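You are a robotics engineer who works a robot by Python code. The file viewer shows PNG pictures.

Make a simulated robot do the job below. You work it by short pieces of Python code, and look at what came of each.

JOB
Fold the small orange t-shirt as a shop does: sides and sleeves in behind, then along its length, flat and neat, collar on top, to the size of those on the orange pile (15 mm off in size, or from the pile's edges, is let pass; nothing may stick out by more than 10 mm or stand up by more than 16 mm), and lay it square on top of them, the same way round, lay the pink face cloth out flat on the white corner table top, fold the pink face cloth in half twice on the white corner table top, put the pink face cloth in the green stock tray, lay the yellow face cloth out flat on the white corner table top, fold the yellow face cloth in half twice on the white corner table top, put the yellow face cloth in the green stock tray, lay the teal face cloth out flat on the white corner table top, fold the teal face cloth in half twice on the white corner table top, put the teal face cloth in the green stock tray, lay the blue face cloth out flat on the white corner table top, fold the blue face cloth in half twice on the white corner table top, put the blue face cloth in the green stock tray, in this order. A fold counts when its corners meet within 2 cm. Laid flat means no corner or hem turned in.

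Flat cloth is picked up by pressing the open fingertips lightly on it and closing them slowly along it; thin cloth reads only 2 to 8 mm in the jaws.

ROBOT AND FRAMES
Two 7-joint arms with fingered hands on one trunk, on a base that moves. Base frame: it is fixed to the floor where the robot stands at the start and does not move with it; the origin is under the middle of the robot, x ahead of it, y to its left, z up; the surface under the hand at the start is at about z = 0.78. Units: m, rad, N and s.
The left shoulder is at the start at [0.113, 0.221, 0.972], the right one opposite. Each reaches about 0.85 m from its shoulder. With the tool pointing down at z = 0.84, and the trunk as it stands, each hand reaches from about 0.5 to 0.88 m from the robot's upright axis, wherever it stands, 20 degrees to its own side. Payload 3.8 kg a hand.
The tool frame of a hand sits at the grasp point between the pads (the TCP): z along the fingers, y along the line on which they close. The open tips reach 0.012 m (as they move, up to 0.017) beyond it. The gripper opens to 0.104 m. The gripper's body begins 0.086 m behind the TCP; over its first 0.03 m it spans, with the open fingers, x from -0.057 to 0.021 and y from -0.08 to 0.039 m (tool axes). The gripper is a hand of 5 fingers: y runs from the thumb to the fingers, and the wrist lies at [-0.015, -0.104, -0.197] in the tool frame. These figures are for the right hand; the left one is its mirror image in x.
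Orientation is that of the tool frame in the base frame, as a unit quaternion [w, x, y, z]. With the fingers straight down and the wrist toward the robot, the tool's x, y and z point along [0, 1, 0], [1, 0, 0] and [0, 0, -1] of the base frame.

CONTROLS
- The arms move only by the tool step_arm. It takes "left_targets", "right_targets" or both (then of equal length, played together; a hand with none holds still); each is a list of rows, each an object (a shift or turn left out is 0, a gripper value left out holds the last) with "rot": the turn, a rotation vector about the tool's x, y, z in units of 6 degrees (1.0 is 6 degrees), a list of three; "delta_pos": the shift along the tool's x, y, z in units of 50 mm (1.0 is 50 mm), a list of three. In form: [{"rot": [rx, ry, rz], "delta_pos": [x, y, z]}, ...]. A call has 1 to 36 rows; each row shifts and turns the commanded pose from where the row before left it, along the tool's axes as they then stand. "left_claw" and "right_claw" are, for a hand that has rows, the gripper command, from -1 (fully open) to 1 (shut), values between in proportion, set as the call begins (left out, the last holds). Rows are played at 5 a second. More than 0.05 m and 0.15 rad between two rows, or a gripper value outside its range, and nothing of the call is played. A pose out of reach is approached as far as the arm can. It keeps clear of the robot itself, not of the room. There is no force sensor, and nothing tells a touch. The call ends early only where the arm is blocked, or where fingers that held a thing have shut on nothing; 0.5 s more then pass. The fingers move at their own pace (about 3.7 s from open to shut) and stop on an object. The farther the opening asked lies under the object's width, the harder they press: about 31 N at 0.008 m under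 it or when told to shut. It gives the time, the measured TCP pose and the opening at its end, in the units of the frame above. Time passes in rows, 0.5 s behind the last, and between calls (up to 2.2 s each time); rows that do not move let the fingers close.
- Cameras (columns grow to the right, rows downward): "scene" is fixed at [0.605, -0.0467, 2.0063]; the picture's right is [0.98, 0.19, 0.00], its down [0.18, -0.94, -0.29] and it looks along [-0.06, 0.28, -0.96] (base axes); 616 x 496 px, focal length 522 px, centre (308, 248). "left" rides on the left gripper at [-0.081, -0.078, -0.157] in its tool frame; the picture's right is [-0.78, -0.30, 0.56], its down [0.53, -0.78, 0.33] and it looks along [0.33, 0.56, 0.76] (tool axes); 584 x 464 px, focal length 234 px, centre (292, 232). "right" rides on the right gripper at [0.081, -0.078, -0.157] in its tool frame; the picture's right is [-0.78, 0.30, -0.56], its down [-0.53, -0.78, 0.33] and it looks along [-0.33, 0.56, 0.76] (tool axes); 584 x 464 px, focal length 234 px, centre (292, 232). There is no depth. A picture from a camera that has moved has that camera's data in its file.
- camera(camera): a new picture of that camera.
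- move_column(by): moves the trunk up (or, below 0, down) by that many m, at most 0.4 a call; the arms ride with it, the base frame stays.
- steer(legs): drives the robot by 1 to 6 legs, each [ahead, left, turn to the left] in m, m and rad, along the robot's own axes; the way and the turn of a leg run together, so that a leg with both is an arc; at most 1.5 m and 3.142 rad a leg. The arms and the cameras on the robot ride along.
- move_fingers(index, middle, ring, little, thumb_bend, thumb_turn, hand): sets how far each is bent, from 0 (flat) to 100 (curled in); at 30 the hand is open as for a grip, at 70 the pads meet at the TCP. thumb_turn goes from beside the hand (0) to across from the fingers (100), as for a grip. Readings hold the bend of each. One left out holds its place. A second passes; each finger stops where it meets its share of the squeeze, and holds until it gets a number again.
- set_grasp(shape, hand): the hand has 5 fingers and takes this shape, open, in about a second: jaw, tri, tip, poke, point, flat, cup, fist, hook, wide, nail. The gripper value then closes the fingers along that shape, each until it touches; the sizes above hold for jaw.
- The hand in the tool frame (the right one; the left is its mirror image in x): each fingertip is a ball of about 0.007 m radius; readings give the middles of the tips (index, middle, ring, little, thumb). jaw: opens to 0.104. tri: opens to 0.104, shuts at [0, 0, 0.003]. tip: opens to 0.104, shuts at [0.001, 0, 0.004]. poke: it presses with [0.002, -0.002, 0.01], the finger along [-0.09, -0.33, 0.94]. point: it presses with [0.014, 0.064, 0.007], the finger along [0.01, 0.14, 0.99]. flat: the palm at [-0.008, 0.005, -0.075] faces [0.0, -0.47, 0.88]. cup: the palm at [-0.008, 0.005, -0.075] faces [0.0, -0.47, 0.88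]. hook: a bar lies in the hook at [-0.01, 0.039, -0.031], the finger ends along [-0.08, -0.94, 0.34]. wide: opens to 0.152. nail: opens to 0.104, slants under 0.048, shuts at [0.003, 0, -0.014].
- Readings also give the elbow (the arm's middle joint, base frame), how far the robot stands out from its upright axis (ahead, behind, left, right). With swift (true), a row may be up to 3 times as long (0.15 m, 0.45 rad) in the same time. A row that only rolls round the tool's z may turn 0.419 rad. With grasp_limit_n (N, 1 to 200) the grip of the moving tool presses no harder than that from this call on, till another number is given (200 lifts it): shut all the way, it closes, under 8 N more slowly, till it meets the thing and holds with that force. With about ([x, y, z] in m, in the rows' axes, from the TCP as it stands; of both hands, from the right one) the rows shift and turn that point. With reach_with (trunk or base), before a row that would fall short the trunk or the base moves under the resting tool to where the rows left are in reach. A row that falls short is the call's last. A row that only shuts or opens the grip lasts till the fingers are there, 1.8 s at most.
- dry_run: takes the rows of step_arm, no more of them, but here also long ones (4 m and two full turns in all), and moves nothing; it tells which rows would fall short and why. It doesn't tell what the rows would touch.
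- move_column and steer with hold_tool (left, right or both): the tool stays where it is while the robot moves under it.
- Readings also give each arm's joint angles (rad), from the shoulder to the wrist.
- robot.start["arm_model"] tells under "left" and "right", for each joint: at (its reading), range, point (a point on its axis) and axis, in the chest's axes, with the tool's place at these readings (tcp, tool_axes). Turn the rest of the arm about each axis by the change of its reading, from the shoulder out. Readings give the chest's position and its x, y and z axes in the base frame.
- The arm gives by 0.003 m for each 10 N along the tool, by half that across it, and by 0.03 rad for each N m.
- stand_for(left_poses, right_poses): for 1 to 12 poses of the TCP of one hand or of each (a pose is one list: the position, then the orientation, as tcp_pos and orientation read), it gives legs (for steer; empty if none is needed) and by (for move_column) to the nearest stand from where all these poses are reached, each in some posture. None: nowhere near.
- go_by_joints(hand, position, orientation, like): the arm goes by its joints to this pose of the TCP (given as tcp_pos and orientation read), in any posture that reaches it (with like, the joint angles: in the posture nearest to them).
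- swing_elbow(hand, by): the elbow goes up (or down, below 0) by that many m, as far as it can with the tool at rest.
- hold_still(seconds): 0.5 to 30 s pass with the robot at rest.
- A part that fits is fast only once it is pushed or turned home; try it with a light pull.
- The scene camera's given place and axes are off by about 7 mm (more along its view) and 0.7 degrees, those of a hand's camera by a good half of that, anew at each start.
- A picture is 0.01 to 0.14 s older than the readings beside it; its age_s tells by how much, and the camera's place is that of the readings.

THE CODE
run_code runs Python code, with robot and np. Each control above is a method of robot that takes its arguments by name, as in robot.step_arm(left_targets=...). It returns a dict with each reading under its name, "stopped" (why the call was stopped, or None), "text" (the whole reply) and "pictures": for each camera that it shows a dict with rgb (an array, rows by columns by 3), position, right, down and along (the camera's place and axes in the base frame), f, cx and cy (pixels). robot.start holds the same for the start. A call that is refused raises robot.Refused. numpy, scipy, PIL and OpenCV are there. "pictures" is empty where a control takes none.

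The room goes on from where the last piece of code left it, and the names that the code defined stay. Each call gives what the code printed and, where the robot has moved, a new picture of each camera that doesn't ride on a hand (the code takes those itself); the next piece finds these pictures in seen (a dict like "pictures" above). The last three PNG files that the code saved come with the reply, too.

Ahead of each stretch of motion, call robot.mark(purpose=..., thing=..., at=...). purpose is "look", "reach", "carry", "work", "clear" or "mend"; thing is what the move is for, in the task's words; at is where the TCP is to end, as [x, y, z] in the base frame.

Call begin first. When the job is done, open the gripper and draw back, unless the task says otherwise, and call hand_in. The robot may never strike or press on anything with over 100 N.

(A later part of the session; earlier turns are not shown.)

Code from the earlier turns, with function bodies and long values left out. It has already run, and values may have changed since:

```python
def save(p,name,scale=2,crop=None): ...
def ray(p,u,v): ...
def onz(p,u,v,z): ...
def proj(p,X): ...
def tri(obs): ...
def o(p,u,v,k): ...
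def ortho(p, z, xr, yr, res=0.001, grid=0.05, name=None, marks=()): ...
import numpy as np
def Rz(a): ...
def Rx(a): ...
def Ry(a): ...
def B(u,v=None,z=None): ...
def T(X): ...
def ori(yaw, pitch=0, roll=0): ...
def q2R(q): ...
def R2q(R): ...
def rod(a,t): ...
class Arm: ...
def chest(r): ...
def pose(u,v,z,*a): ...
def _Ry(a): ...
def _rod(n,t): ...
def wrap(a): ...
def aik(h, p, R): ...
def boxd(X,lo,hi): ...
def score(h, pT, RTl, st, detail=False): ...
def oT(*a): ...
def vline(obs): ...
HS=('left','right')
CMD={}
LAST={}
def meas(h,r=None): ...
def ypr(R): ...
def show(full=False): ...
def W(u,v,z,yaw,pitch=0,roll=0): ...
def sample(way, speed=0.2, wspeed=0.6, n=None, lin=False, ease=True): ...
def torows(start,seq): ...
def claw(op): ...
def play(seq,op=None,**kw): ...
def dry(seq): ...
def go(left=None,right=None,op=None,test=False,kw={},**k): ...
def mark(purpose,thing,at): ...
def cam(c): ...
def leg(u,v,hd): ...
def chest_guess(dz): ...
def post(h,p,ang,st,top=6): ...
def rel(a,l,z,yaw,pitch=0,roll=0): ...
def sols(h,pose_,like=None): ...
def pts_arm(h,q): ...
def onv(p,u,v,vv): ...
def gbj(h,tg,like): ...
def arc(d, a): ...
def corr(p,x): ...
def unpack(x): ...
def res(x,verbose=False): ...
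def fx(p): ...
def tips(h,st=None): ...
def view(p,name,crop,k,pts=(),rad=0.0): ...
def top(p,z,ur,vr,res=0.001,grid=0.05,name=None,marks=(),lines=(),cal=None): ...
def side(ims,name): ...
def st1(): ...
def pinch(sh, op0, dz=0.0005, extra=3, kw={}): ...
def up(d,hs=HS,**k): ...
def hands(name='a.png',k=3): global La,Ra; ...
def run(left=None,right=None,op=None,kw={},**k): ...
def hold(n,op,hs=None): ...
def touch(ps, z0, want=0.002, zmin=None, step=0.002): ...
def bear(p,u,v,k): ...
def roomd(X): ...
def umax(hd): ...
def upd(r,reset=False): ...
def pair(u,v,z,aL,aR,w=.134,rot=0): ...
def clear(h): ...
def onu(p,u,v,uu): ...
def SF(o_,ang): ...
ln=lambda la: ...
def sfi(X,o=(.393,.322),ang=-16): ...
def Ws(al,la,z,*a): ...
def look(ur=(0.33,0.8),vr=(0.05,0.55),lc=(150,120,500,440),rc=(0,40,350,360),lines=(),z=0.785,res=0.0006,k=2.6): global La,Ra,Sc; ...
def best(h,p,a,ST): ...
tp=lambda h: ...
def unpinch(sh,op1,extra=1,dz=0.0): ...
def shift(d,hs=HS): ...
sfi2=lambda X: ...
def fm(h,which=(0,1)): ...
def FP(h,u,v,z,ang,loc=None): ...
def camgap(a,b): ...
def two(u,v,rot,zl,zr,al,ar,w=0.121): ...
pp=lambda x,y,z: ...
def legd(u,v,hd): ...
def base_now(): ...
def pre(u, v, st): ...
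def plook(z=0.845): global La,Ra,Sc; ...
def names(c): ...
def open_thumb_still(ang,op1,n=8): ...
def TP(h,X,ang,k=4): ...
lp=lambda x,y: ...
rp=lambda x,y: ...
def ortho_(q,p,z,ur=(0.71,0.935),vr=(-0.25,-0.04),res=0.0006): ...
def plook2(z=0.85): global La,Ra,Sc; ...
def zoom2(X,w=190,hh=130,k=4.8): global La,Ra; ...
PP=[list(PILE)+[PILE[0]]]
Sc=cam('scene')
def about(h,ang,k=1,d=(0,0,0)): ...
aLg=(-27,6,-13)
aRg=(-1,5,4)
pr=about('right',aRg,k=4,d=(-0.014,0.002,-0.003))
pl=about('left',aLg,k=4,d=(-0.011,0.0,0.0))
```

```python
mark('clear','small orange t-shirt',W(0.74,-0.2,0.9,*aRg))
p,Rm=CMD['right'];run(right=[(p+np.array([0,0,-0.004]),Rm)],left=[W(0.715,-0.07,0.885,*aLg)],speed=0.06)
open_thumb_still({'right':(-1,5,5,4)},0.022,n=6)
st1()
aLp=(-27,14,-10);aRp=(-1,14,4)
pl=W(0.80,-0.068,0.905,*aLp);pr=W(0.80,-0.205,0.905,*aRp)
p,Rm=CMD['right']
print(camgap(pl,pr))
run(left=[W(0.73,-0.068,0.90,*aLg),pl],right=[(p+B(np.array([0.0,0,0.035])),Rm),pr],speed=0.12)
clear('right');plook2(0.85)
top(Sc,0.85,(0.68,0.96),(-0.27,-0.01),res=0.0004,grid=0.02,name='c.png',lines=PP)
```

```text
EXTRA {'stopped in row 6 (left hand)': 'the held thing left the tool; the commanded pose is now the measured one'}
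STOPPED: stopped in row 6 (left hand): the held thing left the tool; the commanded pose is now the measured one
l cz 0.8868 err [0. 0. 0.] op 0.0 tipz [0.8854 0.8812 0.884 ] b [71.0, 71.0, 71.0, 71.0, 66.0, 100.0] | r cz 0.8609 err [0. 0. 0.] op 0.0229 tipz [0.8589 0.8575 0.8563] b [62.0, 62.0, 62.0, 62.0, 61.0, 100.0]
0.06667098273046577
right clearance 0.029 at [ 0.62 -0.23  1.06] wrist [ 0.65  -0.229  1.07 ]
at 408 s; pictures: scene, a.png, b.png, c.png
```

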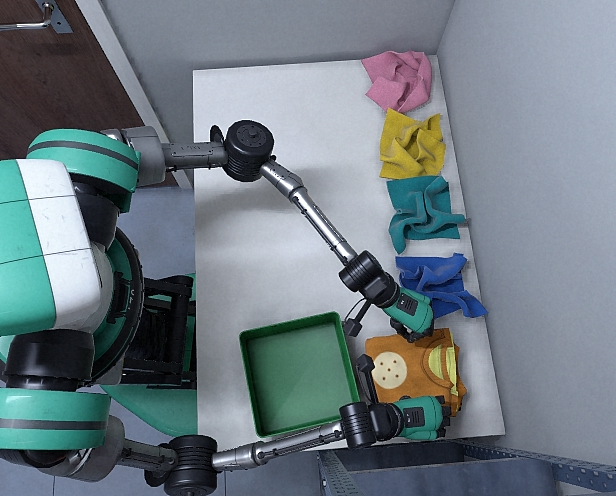

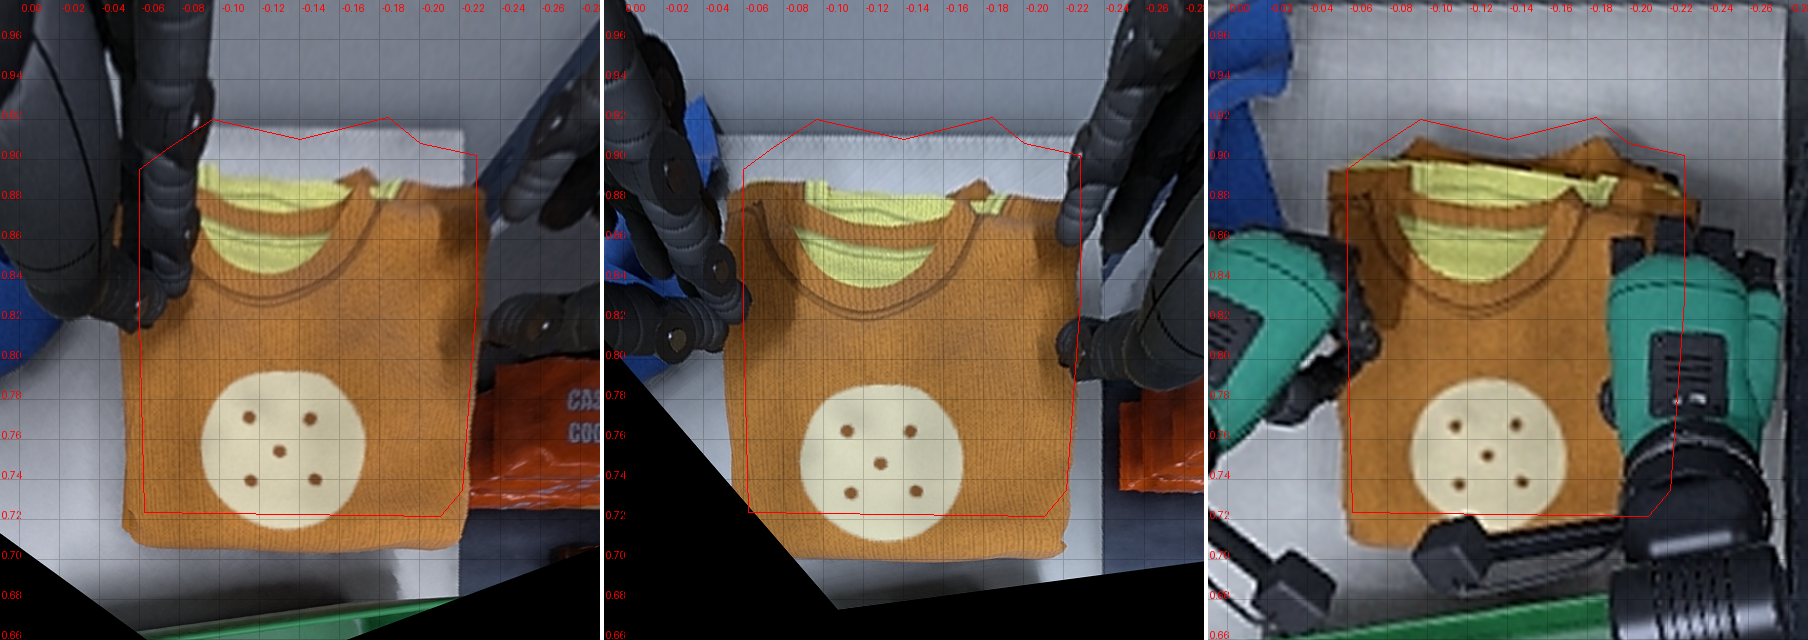

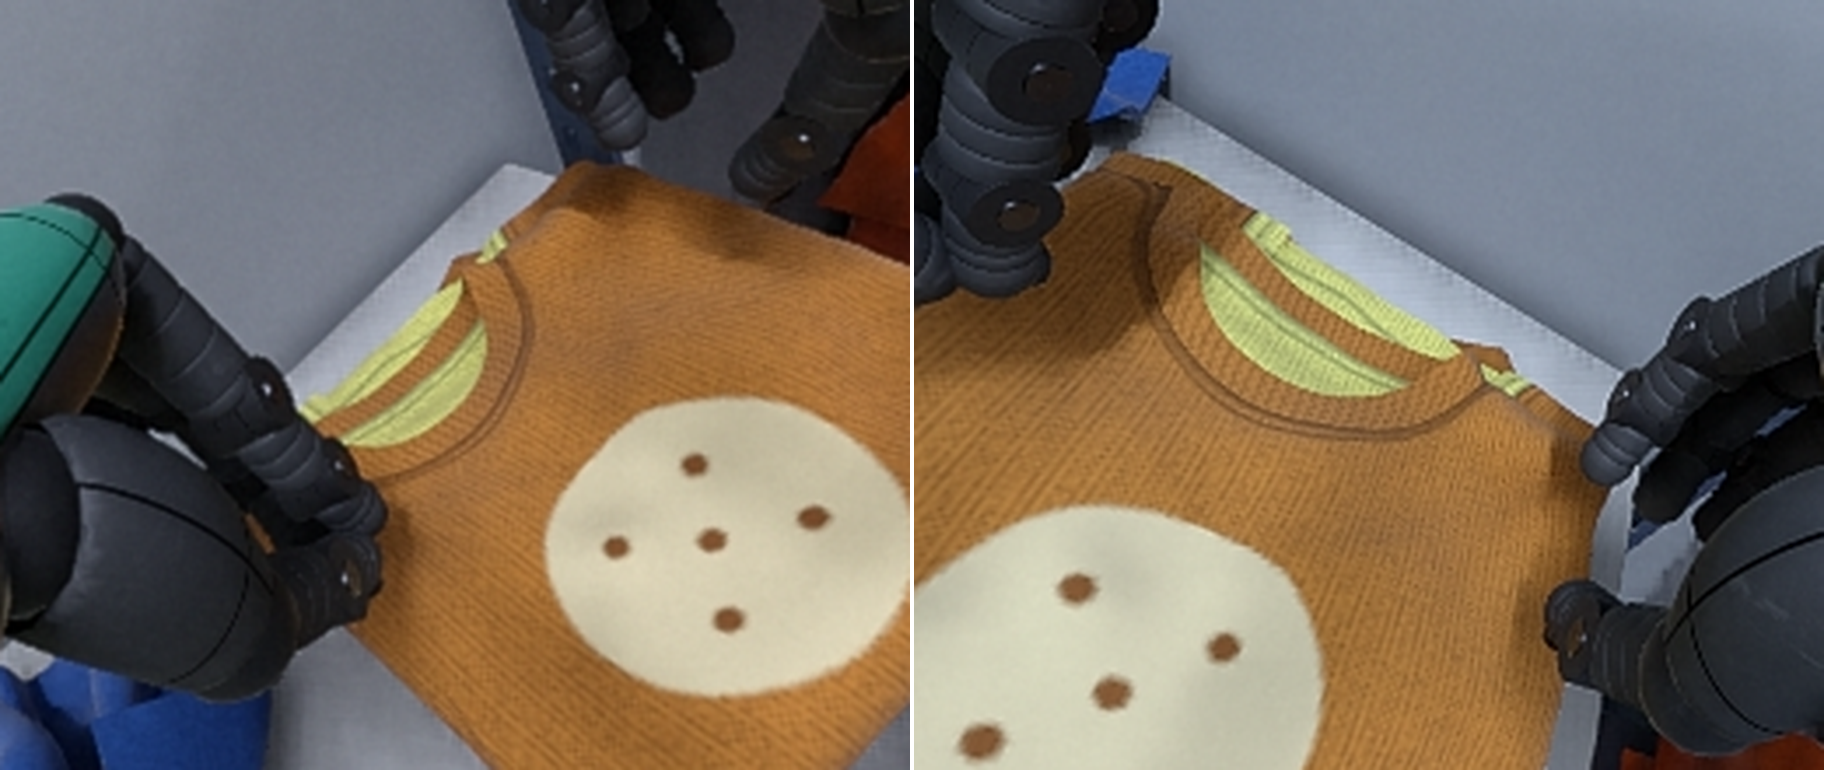

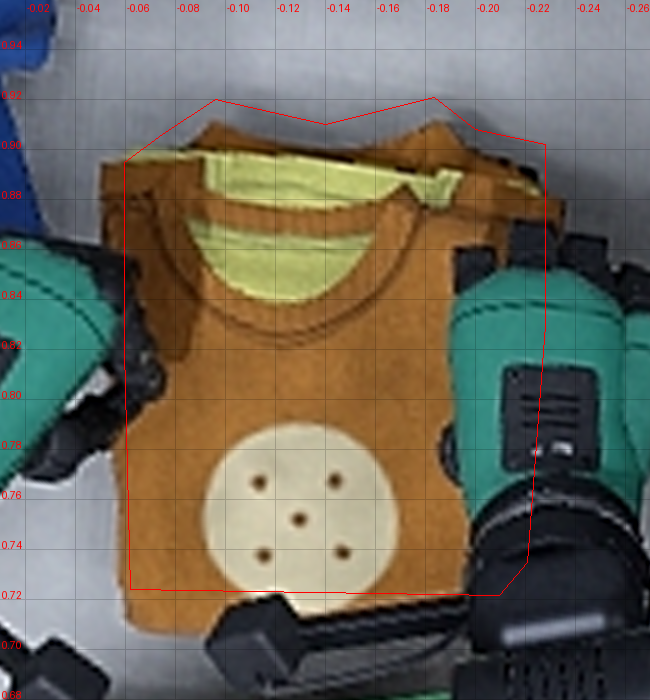

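```python
mark('mend','small orange t-shirt',W(0.88,-0.218,0.85,*aRp))
for h in HS:
    upd(robot.set_grasp(shape='poke',hand=h))
    print(h,np.round(LAST[h+'_fingertips'],4),LAST[h+'_bend'])
aLp=(-27,16,-8);aRp=(3,16,0)
def IP(h,X,ang): return TP(h,X,ang,k=0)
pl=IP('left',(0.890,-0.066,0.875),aLp);pr=IP('right',(0.880,-0.218,0.875),aRp)
print(camgap(pl,pr),camgap(IP('left',(0.890,-0.085,0.875),aLp),IP('right',(0.880,-0.2,0.875),aRp)))
try: print(go(left=[pl],right=[pr],test=True))
except Exception as e: print(e)
```

```text
left [[-0.0023  0.0042  0.0043]
 [ 0.0088 -0.0039 -0.0424]
 [ 0.0255 -0.0069 -0.0523]
 [ 0.0377 -0.0091 -0.0552]
 [-0.0102  0.0005 -0.0373]] [68.0, 90.0, 93.0, 92.0, 100.0, 93.0]
right [[ 0.0015  0.0063  0.0057]
 [-0.0088 -0.0019 -0.0423]
 [-0.0252 -0.0068 -0.052 ]
 [-0.0376 -0.0084 -0.0543]
 [ 0.0124  0.0013 -0.0357]] [66.0, 90.0, 93.0, 92.0, 100.0, 92.0]
0.08078148914598754 0.04429587836420765
DRY 3 every row is in reach
left fingertips at the last pose, as now bent (base frame): [[0.875, 0.174, 0.874], [0.86, 0.195, 0.919], [0.858, 0.213, 0.924], [0.858, 0.227, 0.927], [0.86, 0.179, 0.916]]
right fingertips at the last pose, as now bent (base frame): [[0.906, 0.024, 0.875], [0.888, 0.008, 0.918], [0.887, -0.01, 0.928], [0.889, -0.022, 0.93], [0.887, 0.03, 0.913]]
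{'stopped': None, 'text': 'every row is in reach\nleft fingertips at the last pose, as now bent (base frame): [[0.875, 0.174, 0.874], [0.86, 0.195, 0.919], [0.858, 0.213, 0.924], [0.858, 0.227, 0.927], [0.86, 0.179, 0.916]]\nright fingertips at the last pose, as now bent (base frame): [[0.906, 0.024, 0.875], [0.888, 0.008, 0.918], [0.887, -0.01, 0.928], [0.889, -0.022, 0.93], [0.887, 0.03, 0.913]]', 'every row is in reach': '', 'left fingertips at the last pose, as now bent (base frame)': [[0.875, 0.174, 0.874], [0.86, 0.195, 0.919], [0.858, 0.213, 0.924], [0.858, 0.227, 0.927], [0.86, 0.179, 0.916]], 'right fingertips at the last pose, as now bent (base frame)': [[0.906, 0.024, 0.875], [0.888, 0.008, 0.918], [0.887, -0.01, 0.928], [0.889, -0.022, 0.93], [0.887, 0.03, 0.913]], 'pictures': {}}
at 411 s; pictures: scene
```

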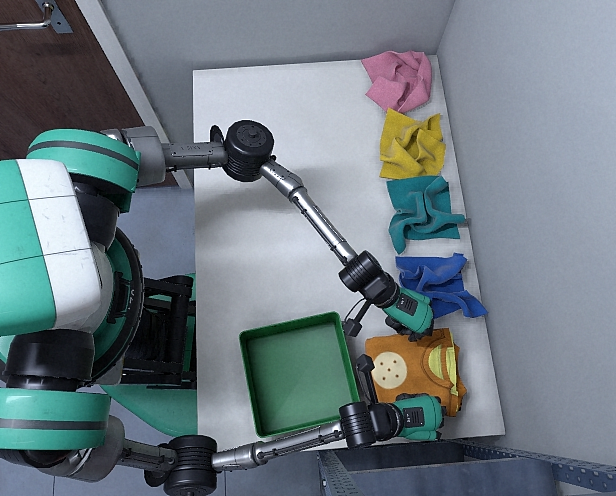

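```python
aLp=(-32,16,-11);aRp=(-1,16,1)
pl=IP('left',(0.890,-0.066,0.87),aLp);pr=IP('right',(0.880,-0.218,0.87),aRp)
print(camgap(pl,pr),camgap(IP('left',(0.890,-0.085,0.875),aLp),IP('right',(0.880,-0.2,0.875),aRp)),T(pr[0]+pr[1]@np.array([-0.015,-0.104,-0.197])))
run(left=[IP('left',(0.875,-0.066,0.89),aLp),pl],right=[IP('right',(0.865,-0.215,0.89),aRp),pr],speed=0.1)
clear('right');st1();print(T(tips('left')[0]),T(tips('right')[0]))
plook2(0.848)
```

```text
0.0923422286902756 0.05577546808237026 [ 0.71778779 -0.23453897  1.03413193]
right clearance 0.022 at [ 0.57 -0.25  1.02] wrist [ 0.717 -0.235  1.034]
l cz 0.8720 err [-0.3  0.5  0. ] op 0.0 tipz [0.87   0.9137 0.9113] b [71.0, 93.0, 95.0, 96.0, 100.0, 100.0] | r cz 0.8737 err [-0.4 -0.4 -0.8] op 0.0 tipz [0.8701 0.9172 0.9115] b [71.0, 93.0, 95.0, 96.0, 100.0, 100.0]
[ 0.88968029 -0.06553346  0.87002274] [ 0.87357846 -0.2173884   0.87007232]
at 413 s; pictures: scene, a.png, b.png
```

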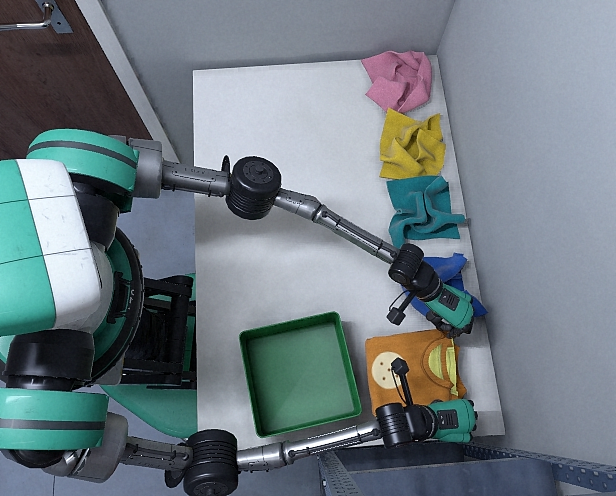

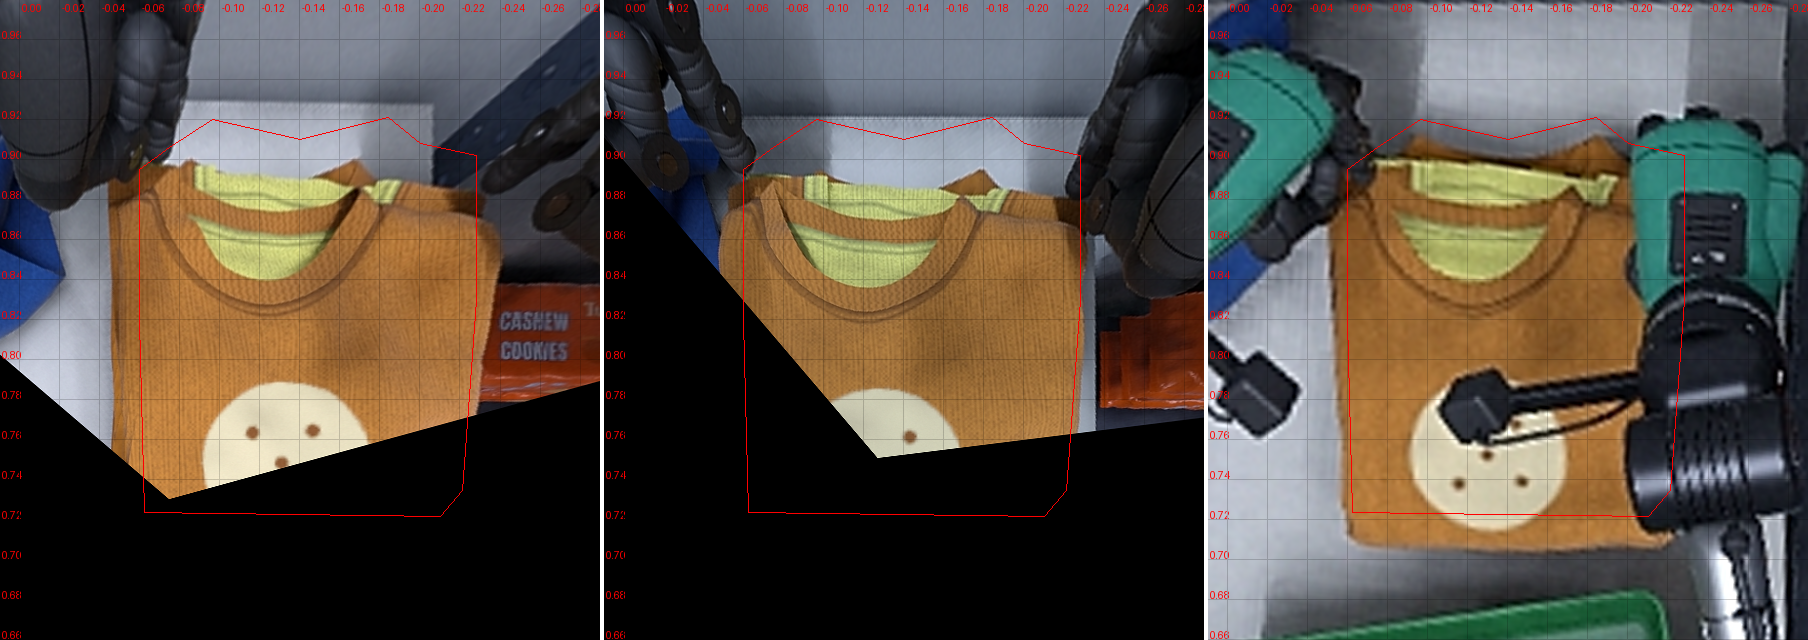

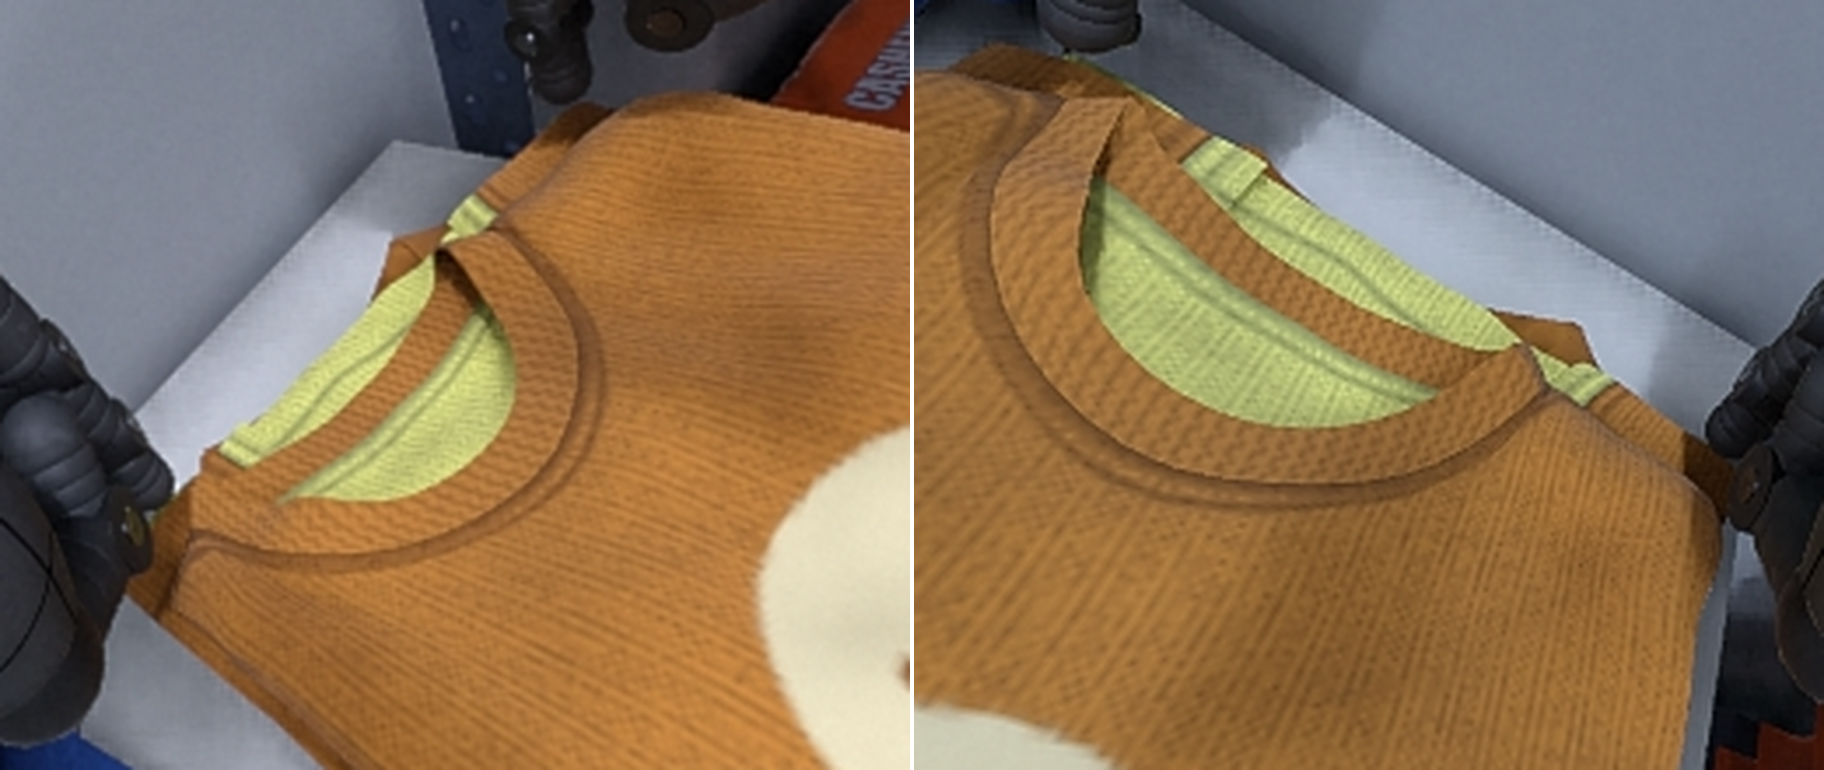

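```python
XL=np.array([0.892,-0.068,0.8465]);XR=np.array([0.8765,-0.216,0.8465])
run(left=[IP('left',XL+[0.002,0,0.012],aLp),IP('left',XL,aLp)],right=[IP('right',XR+[0.002,0,0.012],aRp),IP('right',XR,aRp)],speed=0.04)
st1();print(T(tips('left')[0]),T(tips('right')[0]))
plook2(0.848)
```

```text
l cz 0.8485 err [-0.1 -0.   0.9] op 0.0 tipz [0.8474 0.891  0.8887] b [71.0, 93.0, 95.0, 96.0, 100.0, 100.0] | r cz 0.8493 err [-0.1 -0.1  1.2] op 0.0 tipz [0.8477 0.8948 0.8891] b [71.0, 93.0, 95.0, 96.0, 100.0, 100.0]
[ 0.89189884 -0.06801989  0.8474284 ] [ 0.87642238 -0.21610059  0.8476721 ]
at 415 s; pictures: scene, a.png, b.png
```

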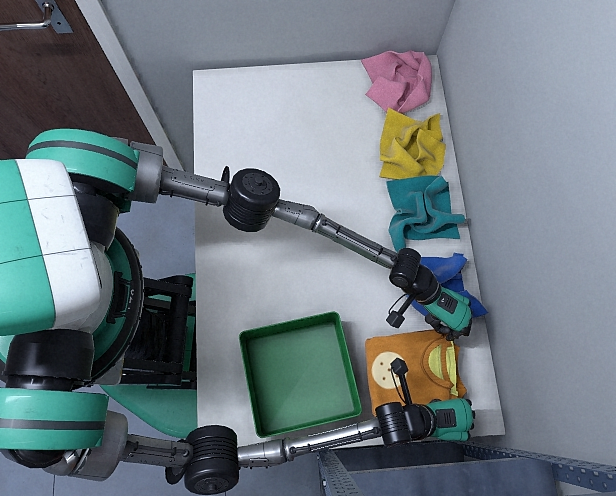

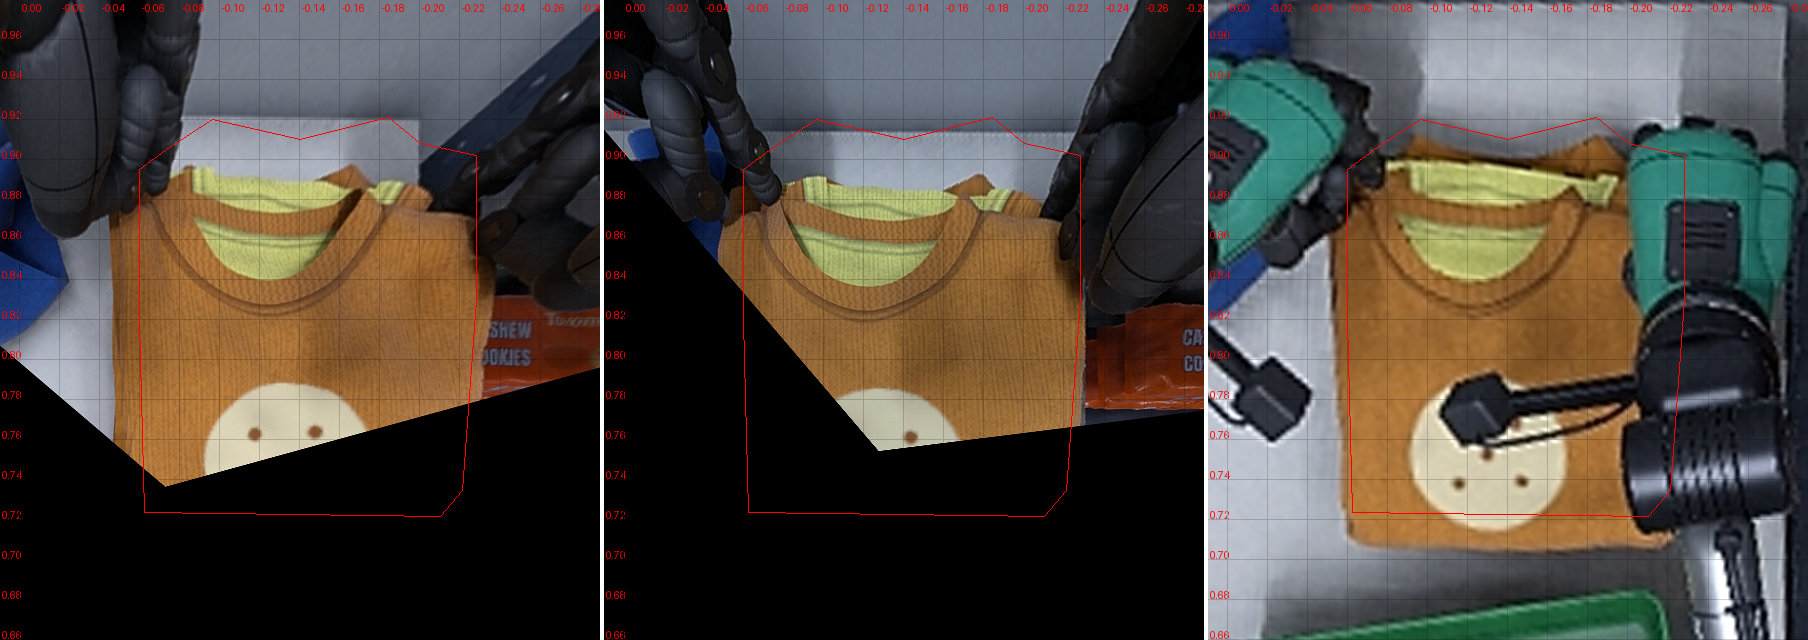

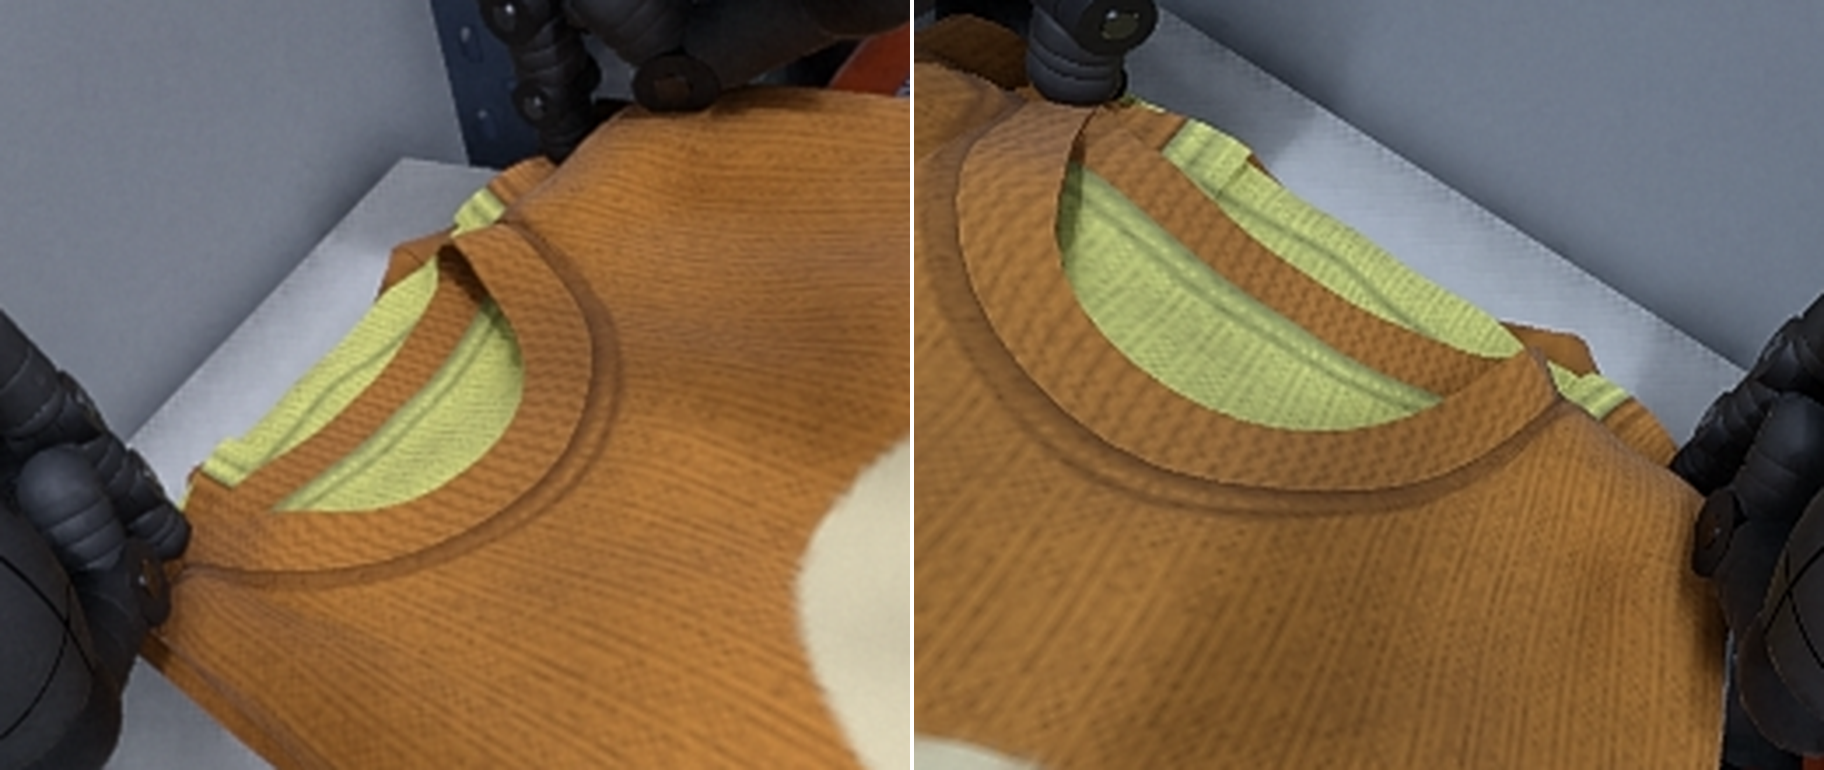

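```python
XL2=XL+[-0.001,-0.017,0];XR2=XR+[0.003,0.016,0]
run(left=[IP('left',XL2,aLp)],right=[IP('right',XR2,aRp)],speed=0.025)
st1();print(T(tips('left')[0]),T(tips('right')[0]))
plook2(0.848)
```

```text
l cz 0.8485 err [-0.3  0.7  0.8] op 0.0 tipz [0.8472 0.8909 0.8886] b [71.0, 93.0, 95.0, 96.0, 100.0, 100.0] | r cz 0.8493 err [-0.7 -0.3  0.4] op 0.0 tipz [0.8469 0.894  0.8883] b [71.0, 93.0, 95.0, 96.0, 100.0, 100.0]
[ 0.88894653 -0.08455306  0.84715464] [ 0.87884057 -0.20027112  0.8468721 ]
at 416 s; pictures: scene, a.png, b.png
```

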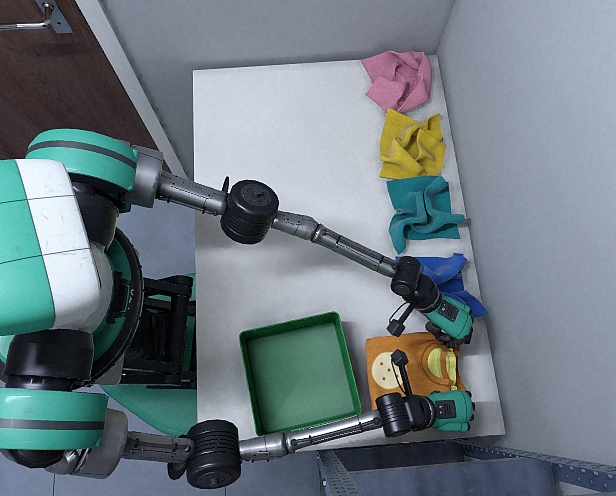

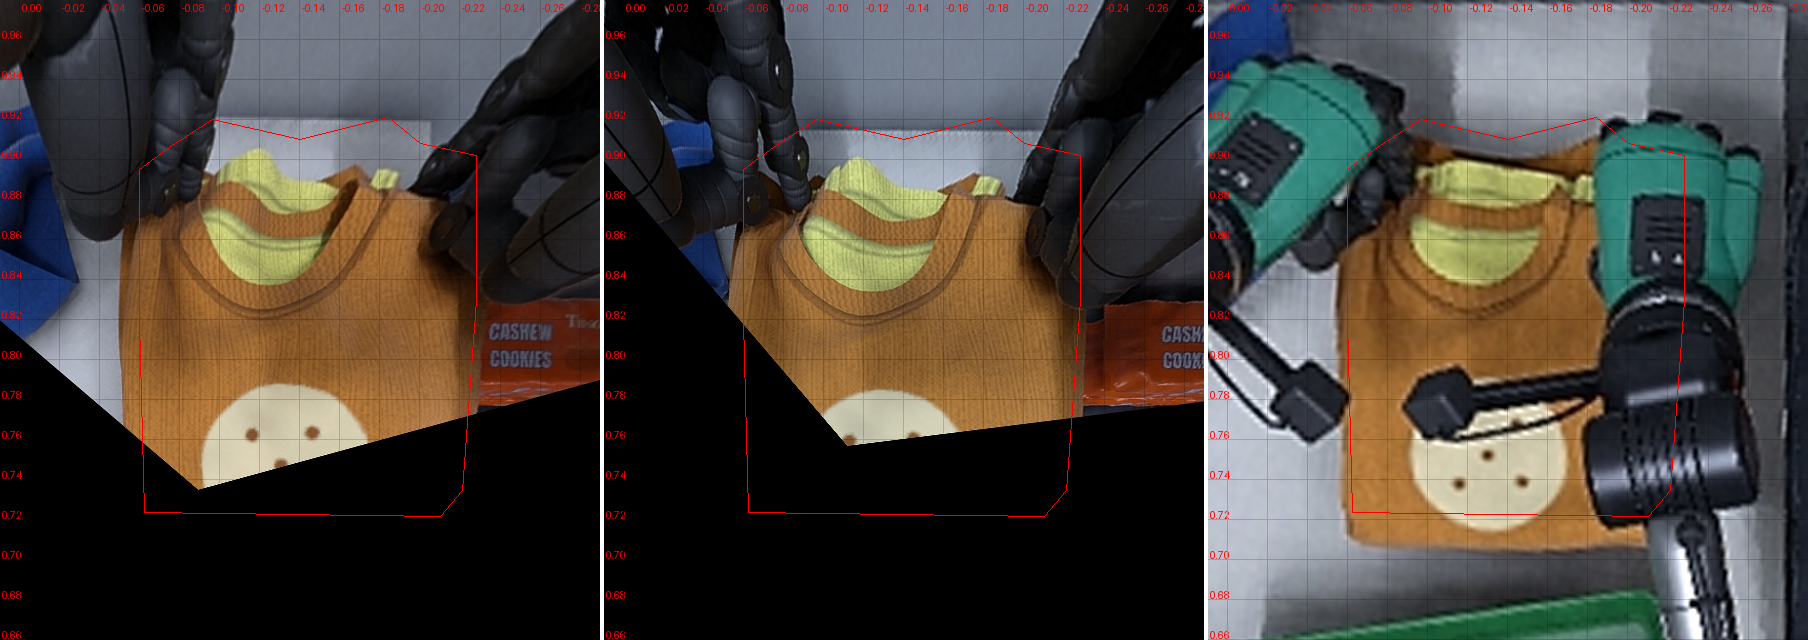

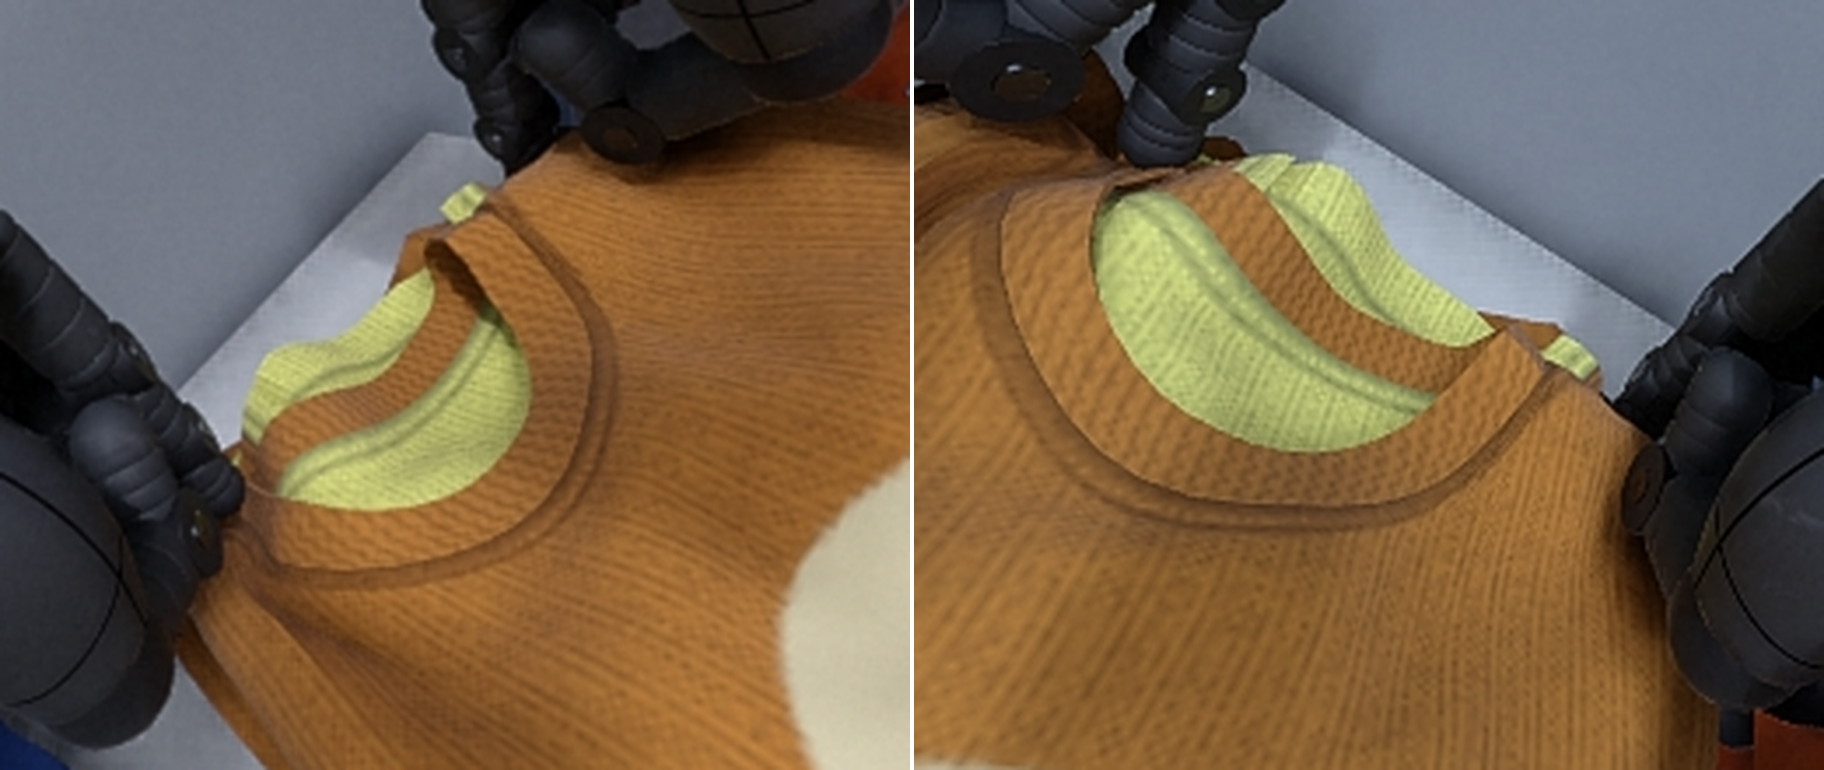

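```python
XL3=XL2+[0.002,0.0115,0]
run(left=[IP('left',XL3,aLp)],right=[IP('right',XR2+[0,0.004,0.0003],aRp)],speed=0.025)
run(left=[IP('left',XL3+[0.003,0,0.015],aLp),IP('left',XL3+[-0.02,0.02,0.06],aLp)],right=[IP('right',XR2+[0.003,0.004,0.015],aRp),IP('right',XR2+[-0.02,0.004,0.06],aRp)],speed=0.08)
st1()
plook2(0.848)
top(Sc,0.85,(0.68,0.96),(-0.27,-0.01),res=0.0004,grid=0.02,name='c.png',lines=PP)
```

```text
l cz 0.9086 err [-0.3  0.2  0.5] op 0.0 tipz [0.9062 0.9507 0.9483] b [71.0, 93.0, 95.0, 96.0, 100.0, 100.0] | r cz 0.9093 err [-0.2 -0.4 -0.2] op 0.0 tipz [0.9063 0.9534 0.9477] b [71.0, 93.0, 95.0, 96.0, 100.0, 100.0]
at 418 s; pictures: scene, a.png, b.png, c.png
```

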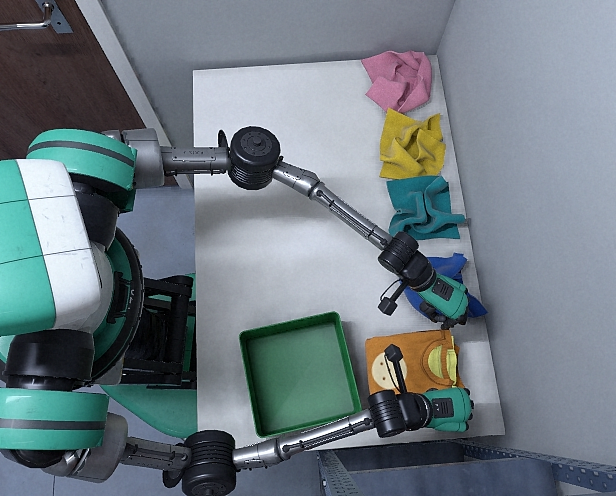

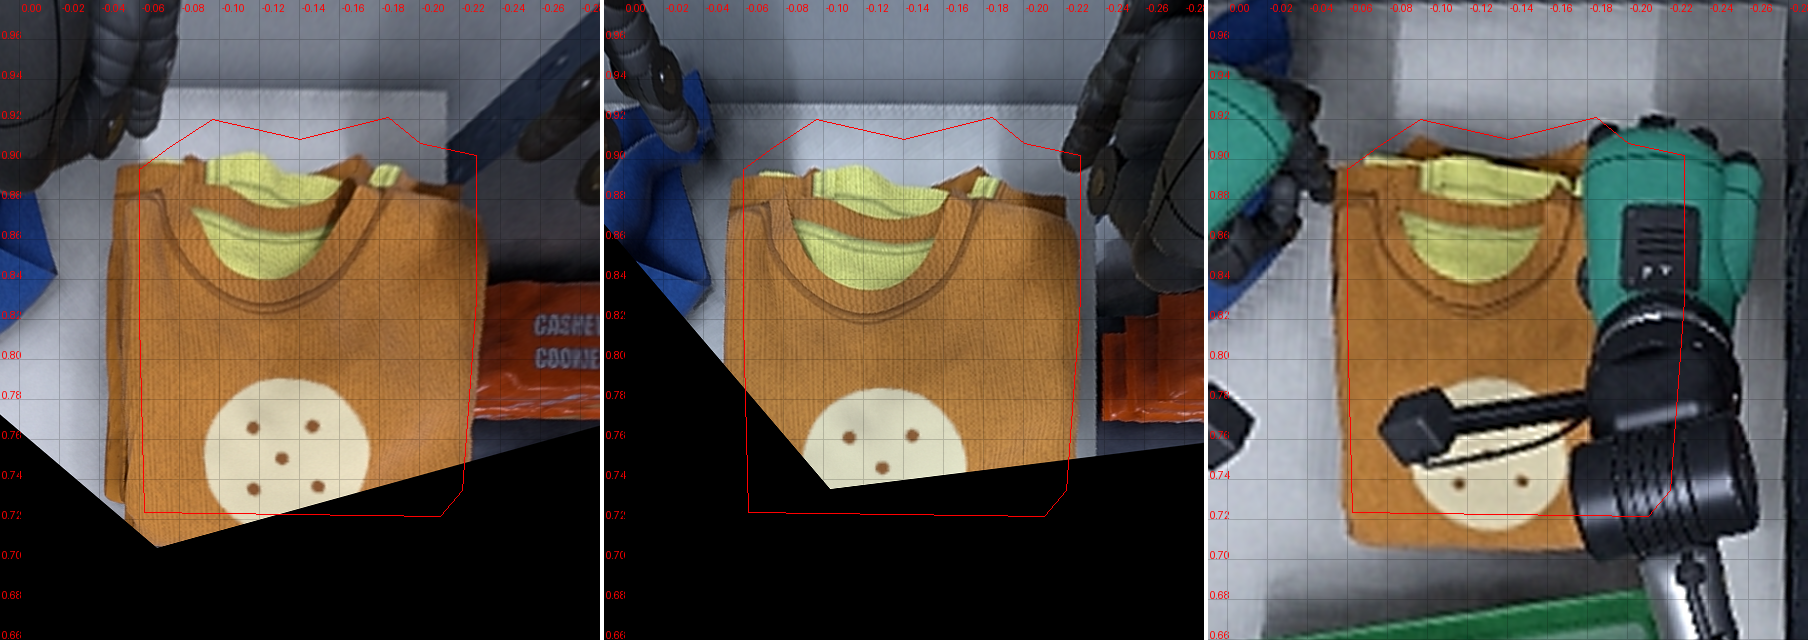

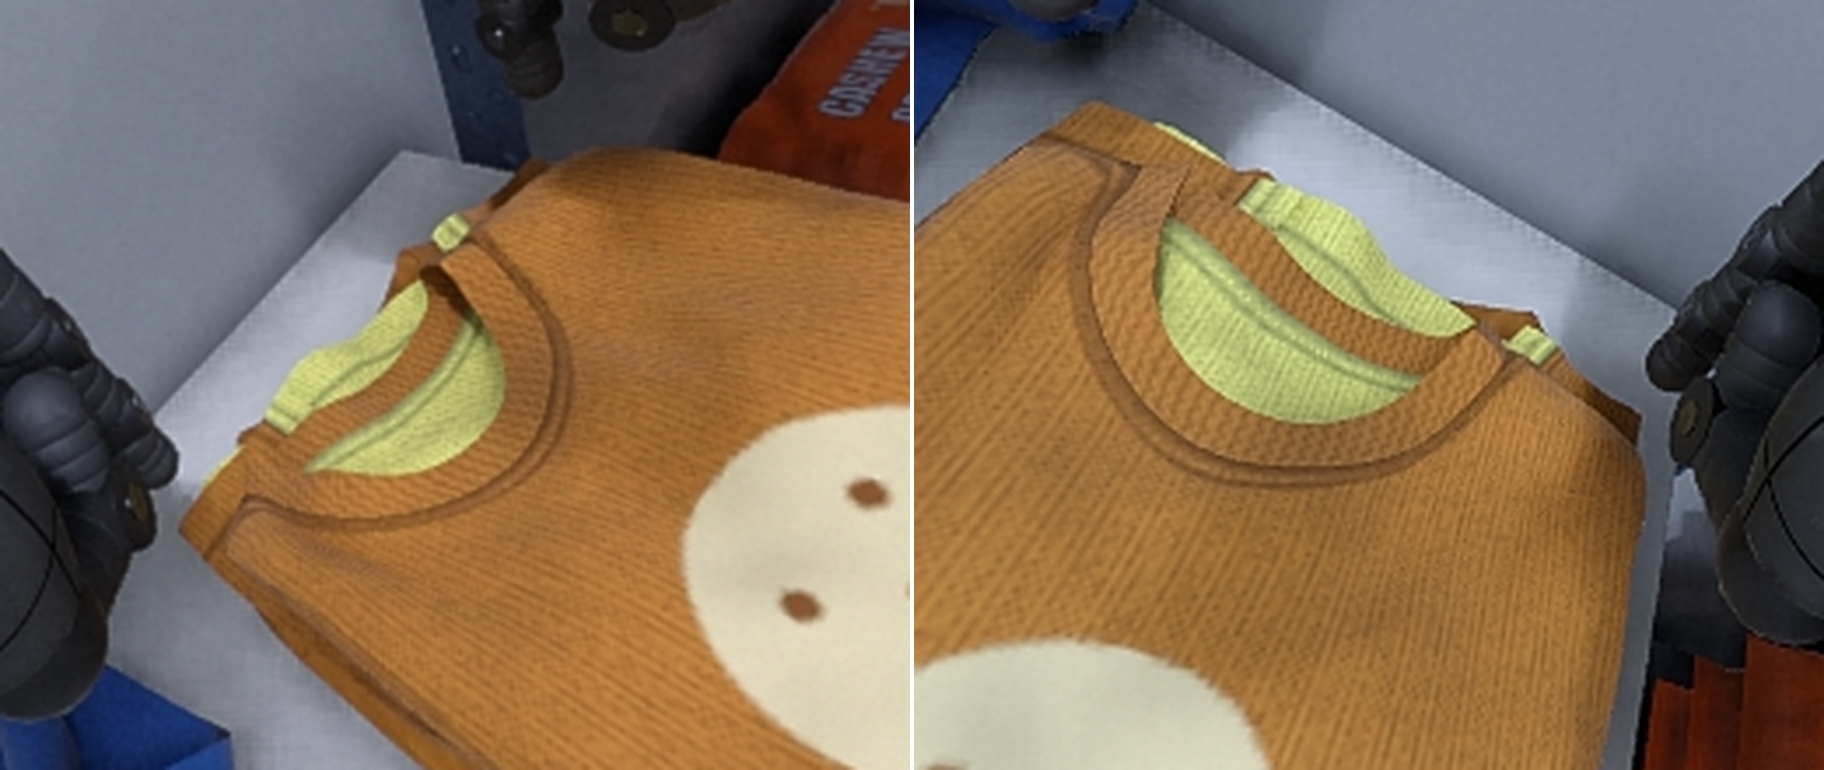

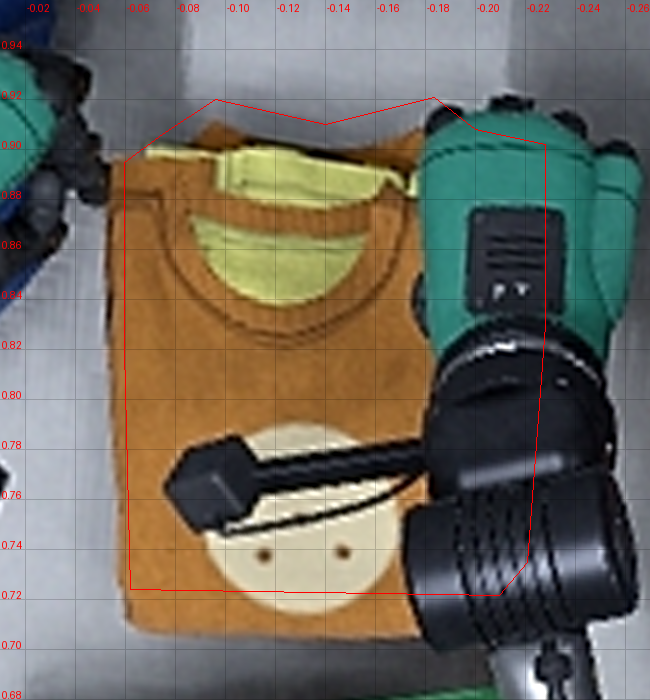

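```python
upd(robot.set_grasp(shape='jaw',hand='right'))
print(LAST['right_opening'],np.round(LAST['right_fingertips'],4))
for pit in (4,6,8,10):
    pr=W(0.8625,-0.134,0.85,-1,pit,0)
    t=robot.dry_run(right_targets=torows(CMD['right'],[pr]))['text'];print(pit,t[:150])
aRc=(-1,5,0)
pl=W(0.84,0.03,0.925,-32,16,-11);pr=W(0.8625,-0.134,0.872,*aRc)
print(camgap(pl,pr))
```

```text
0.0946 [[ 0.0059  0.0554  0.0043]
 [-0.011   0.0525  0.0039]
 [-0.027   0.0501  0.0013]
 [-0.0441  0.0478 -0.0148]
 [ 0.0002 -0.0578  0.0019]]
4 every row is in reach
right fingertips at the last pose, as now bent (base frame): [[0.92, 0.121, 0.85], [0.923, 0.104, 0.85], [0.926, 0.087, 0.851], 
6 every row is in reach
right fingertips at the last pose, as now bent (base frame): [[0.92, 0.121, 0.852], [0.923, 0.104, 0.851], [0.926, 0.087, 0.853]
8 every row is in reach
right fingertips at the last pose, as now bent (base frame): [[0.92, 0.121, 0.854], [0.923, 0.104, 0.853], [0.926, 0.087, 0.855]
10 every row is in reach
right fingertips at the last pose, as now bent (base frame): [[0.919, 0.121, 0.855], [0.923, 0.104, 0.855], [0.926, 0.087, 0.857
0.12433476900162968
at 419 s; pictures: scene
```

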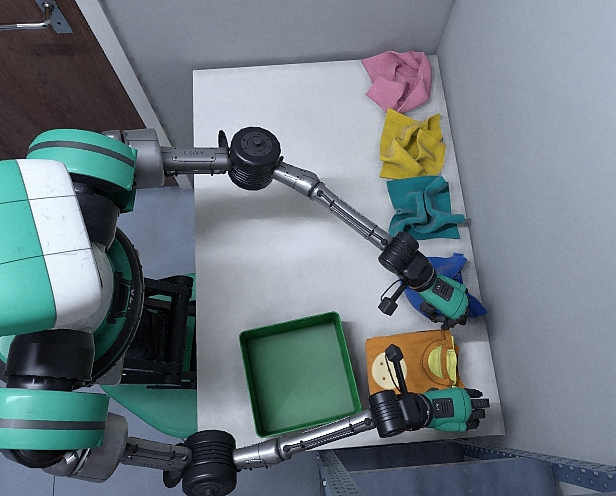

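```python
mark('mend','small orange t-shirt',W(0.8625,-0.132,0.85,*aRc))
aRc=(-1,4,0)
run(left=[W(0.85,0.0,0.92,-32,16,-11),W(0.83,0.04,0.93,-32,16,-11)],right=[W(0.865,-0.16,0.905,-1,9,0),W(0.8625,-0.132,0.872,*aRc)],op={'right':0.025},speed=0.04)
if LAST['right_opening']>0.028: hold(3,{'right':0.025})
st1();print(tp('right'));clear('right')
plook2(0.848)
```

```text
l cz 0.9300 err [ 0.5 -0.3  0.1] op 0.0 tipz [0.9272 0.9717 0.9693] b [71.0, 93.0, 95.0, 96.0, 100.0, 100.0] | r cz 0.8720 err [1.  0.6 0.4] op 0.0243 tipz [0.8697 0.8699 0.8685] b [61.0, 60.0, 61.0, 60.0, 61.0, 100.0]
[array([ 0.88364112, -0.12605927]), array([ 0.88288613, -0.14244673]), array([ 0.88337294, -0.15985103]), array([ 0.84361779, -0.13102909])]
right clearance 0.087 at [ 0.54 -0.19  1.05] wrist [ 0.744 -0.143  1.062]
at 423 s; pictures: scene, a.png, b.png
```

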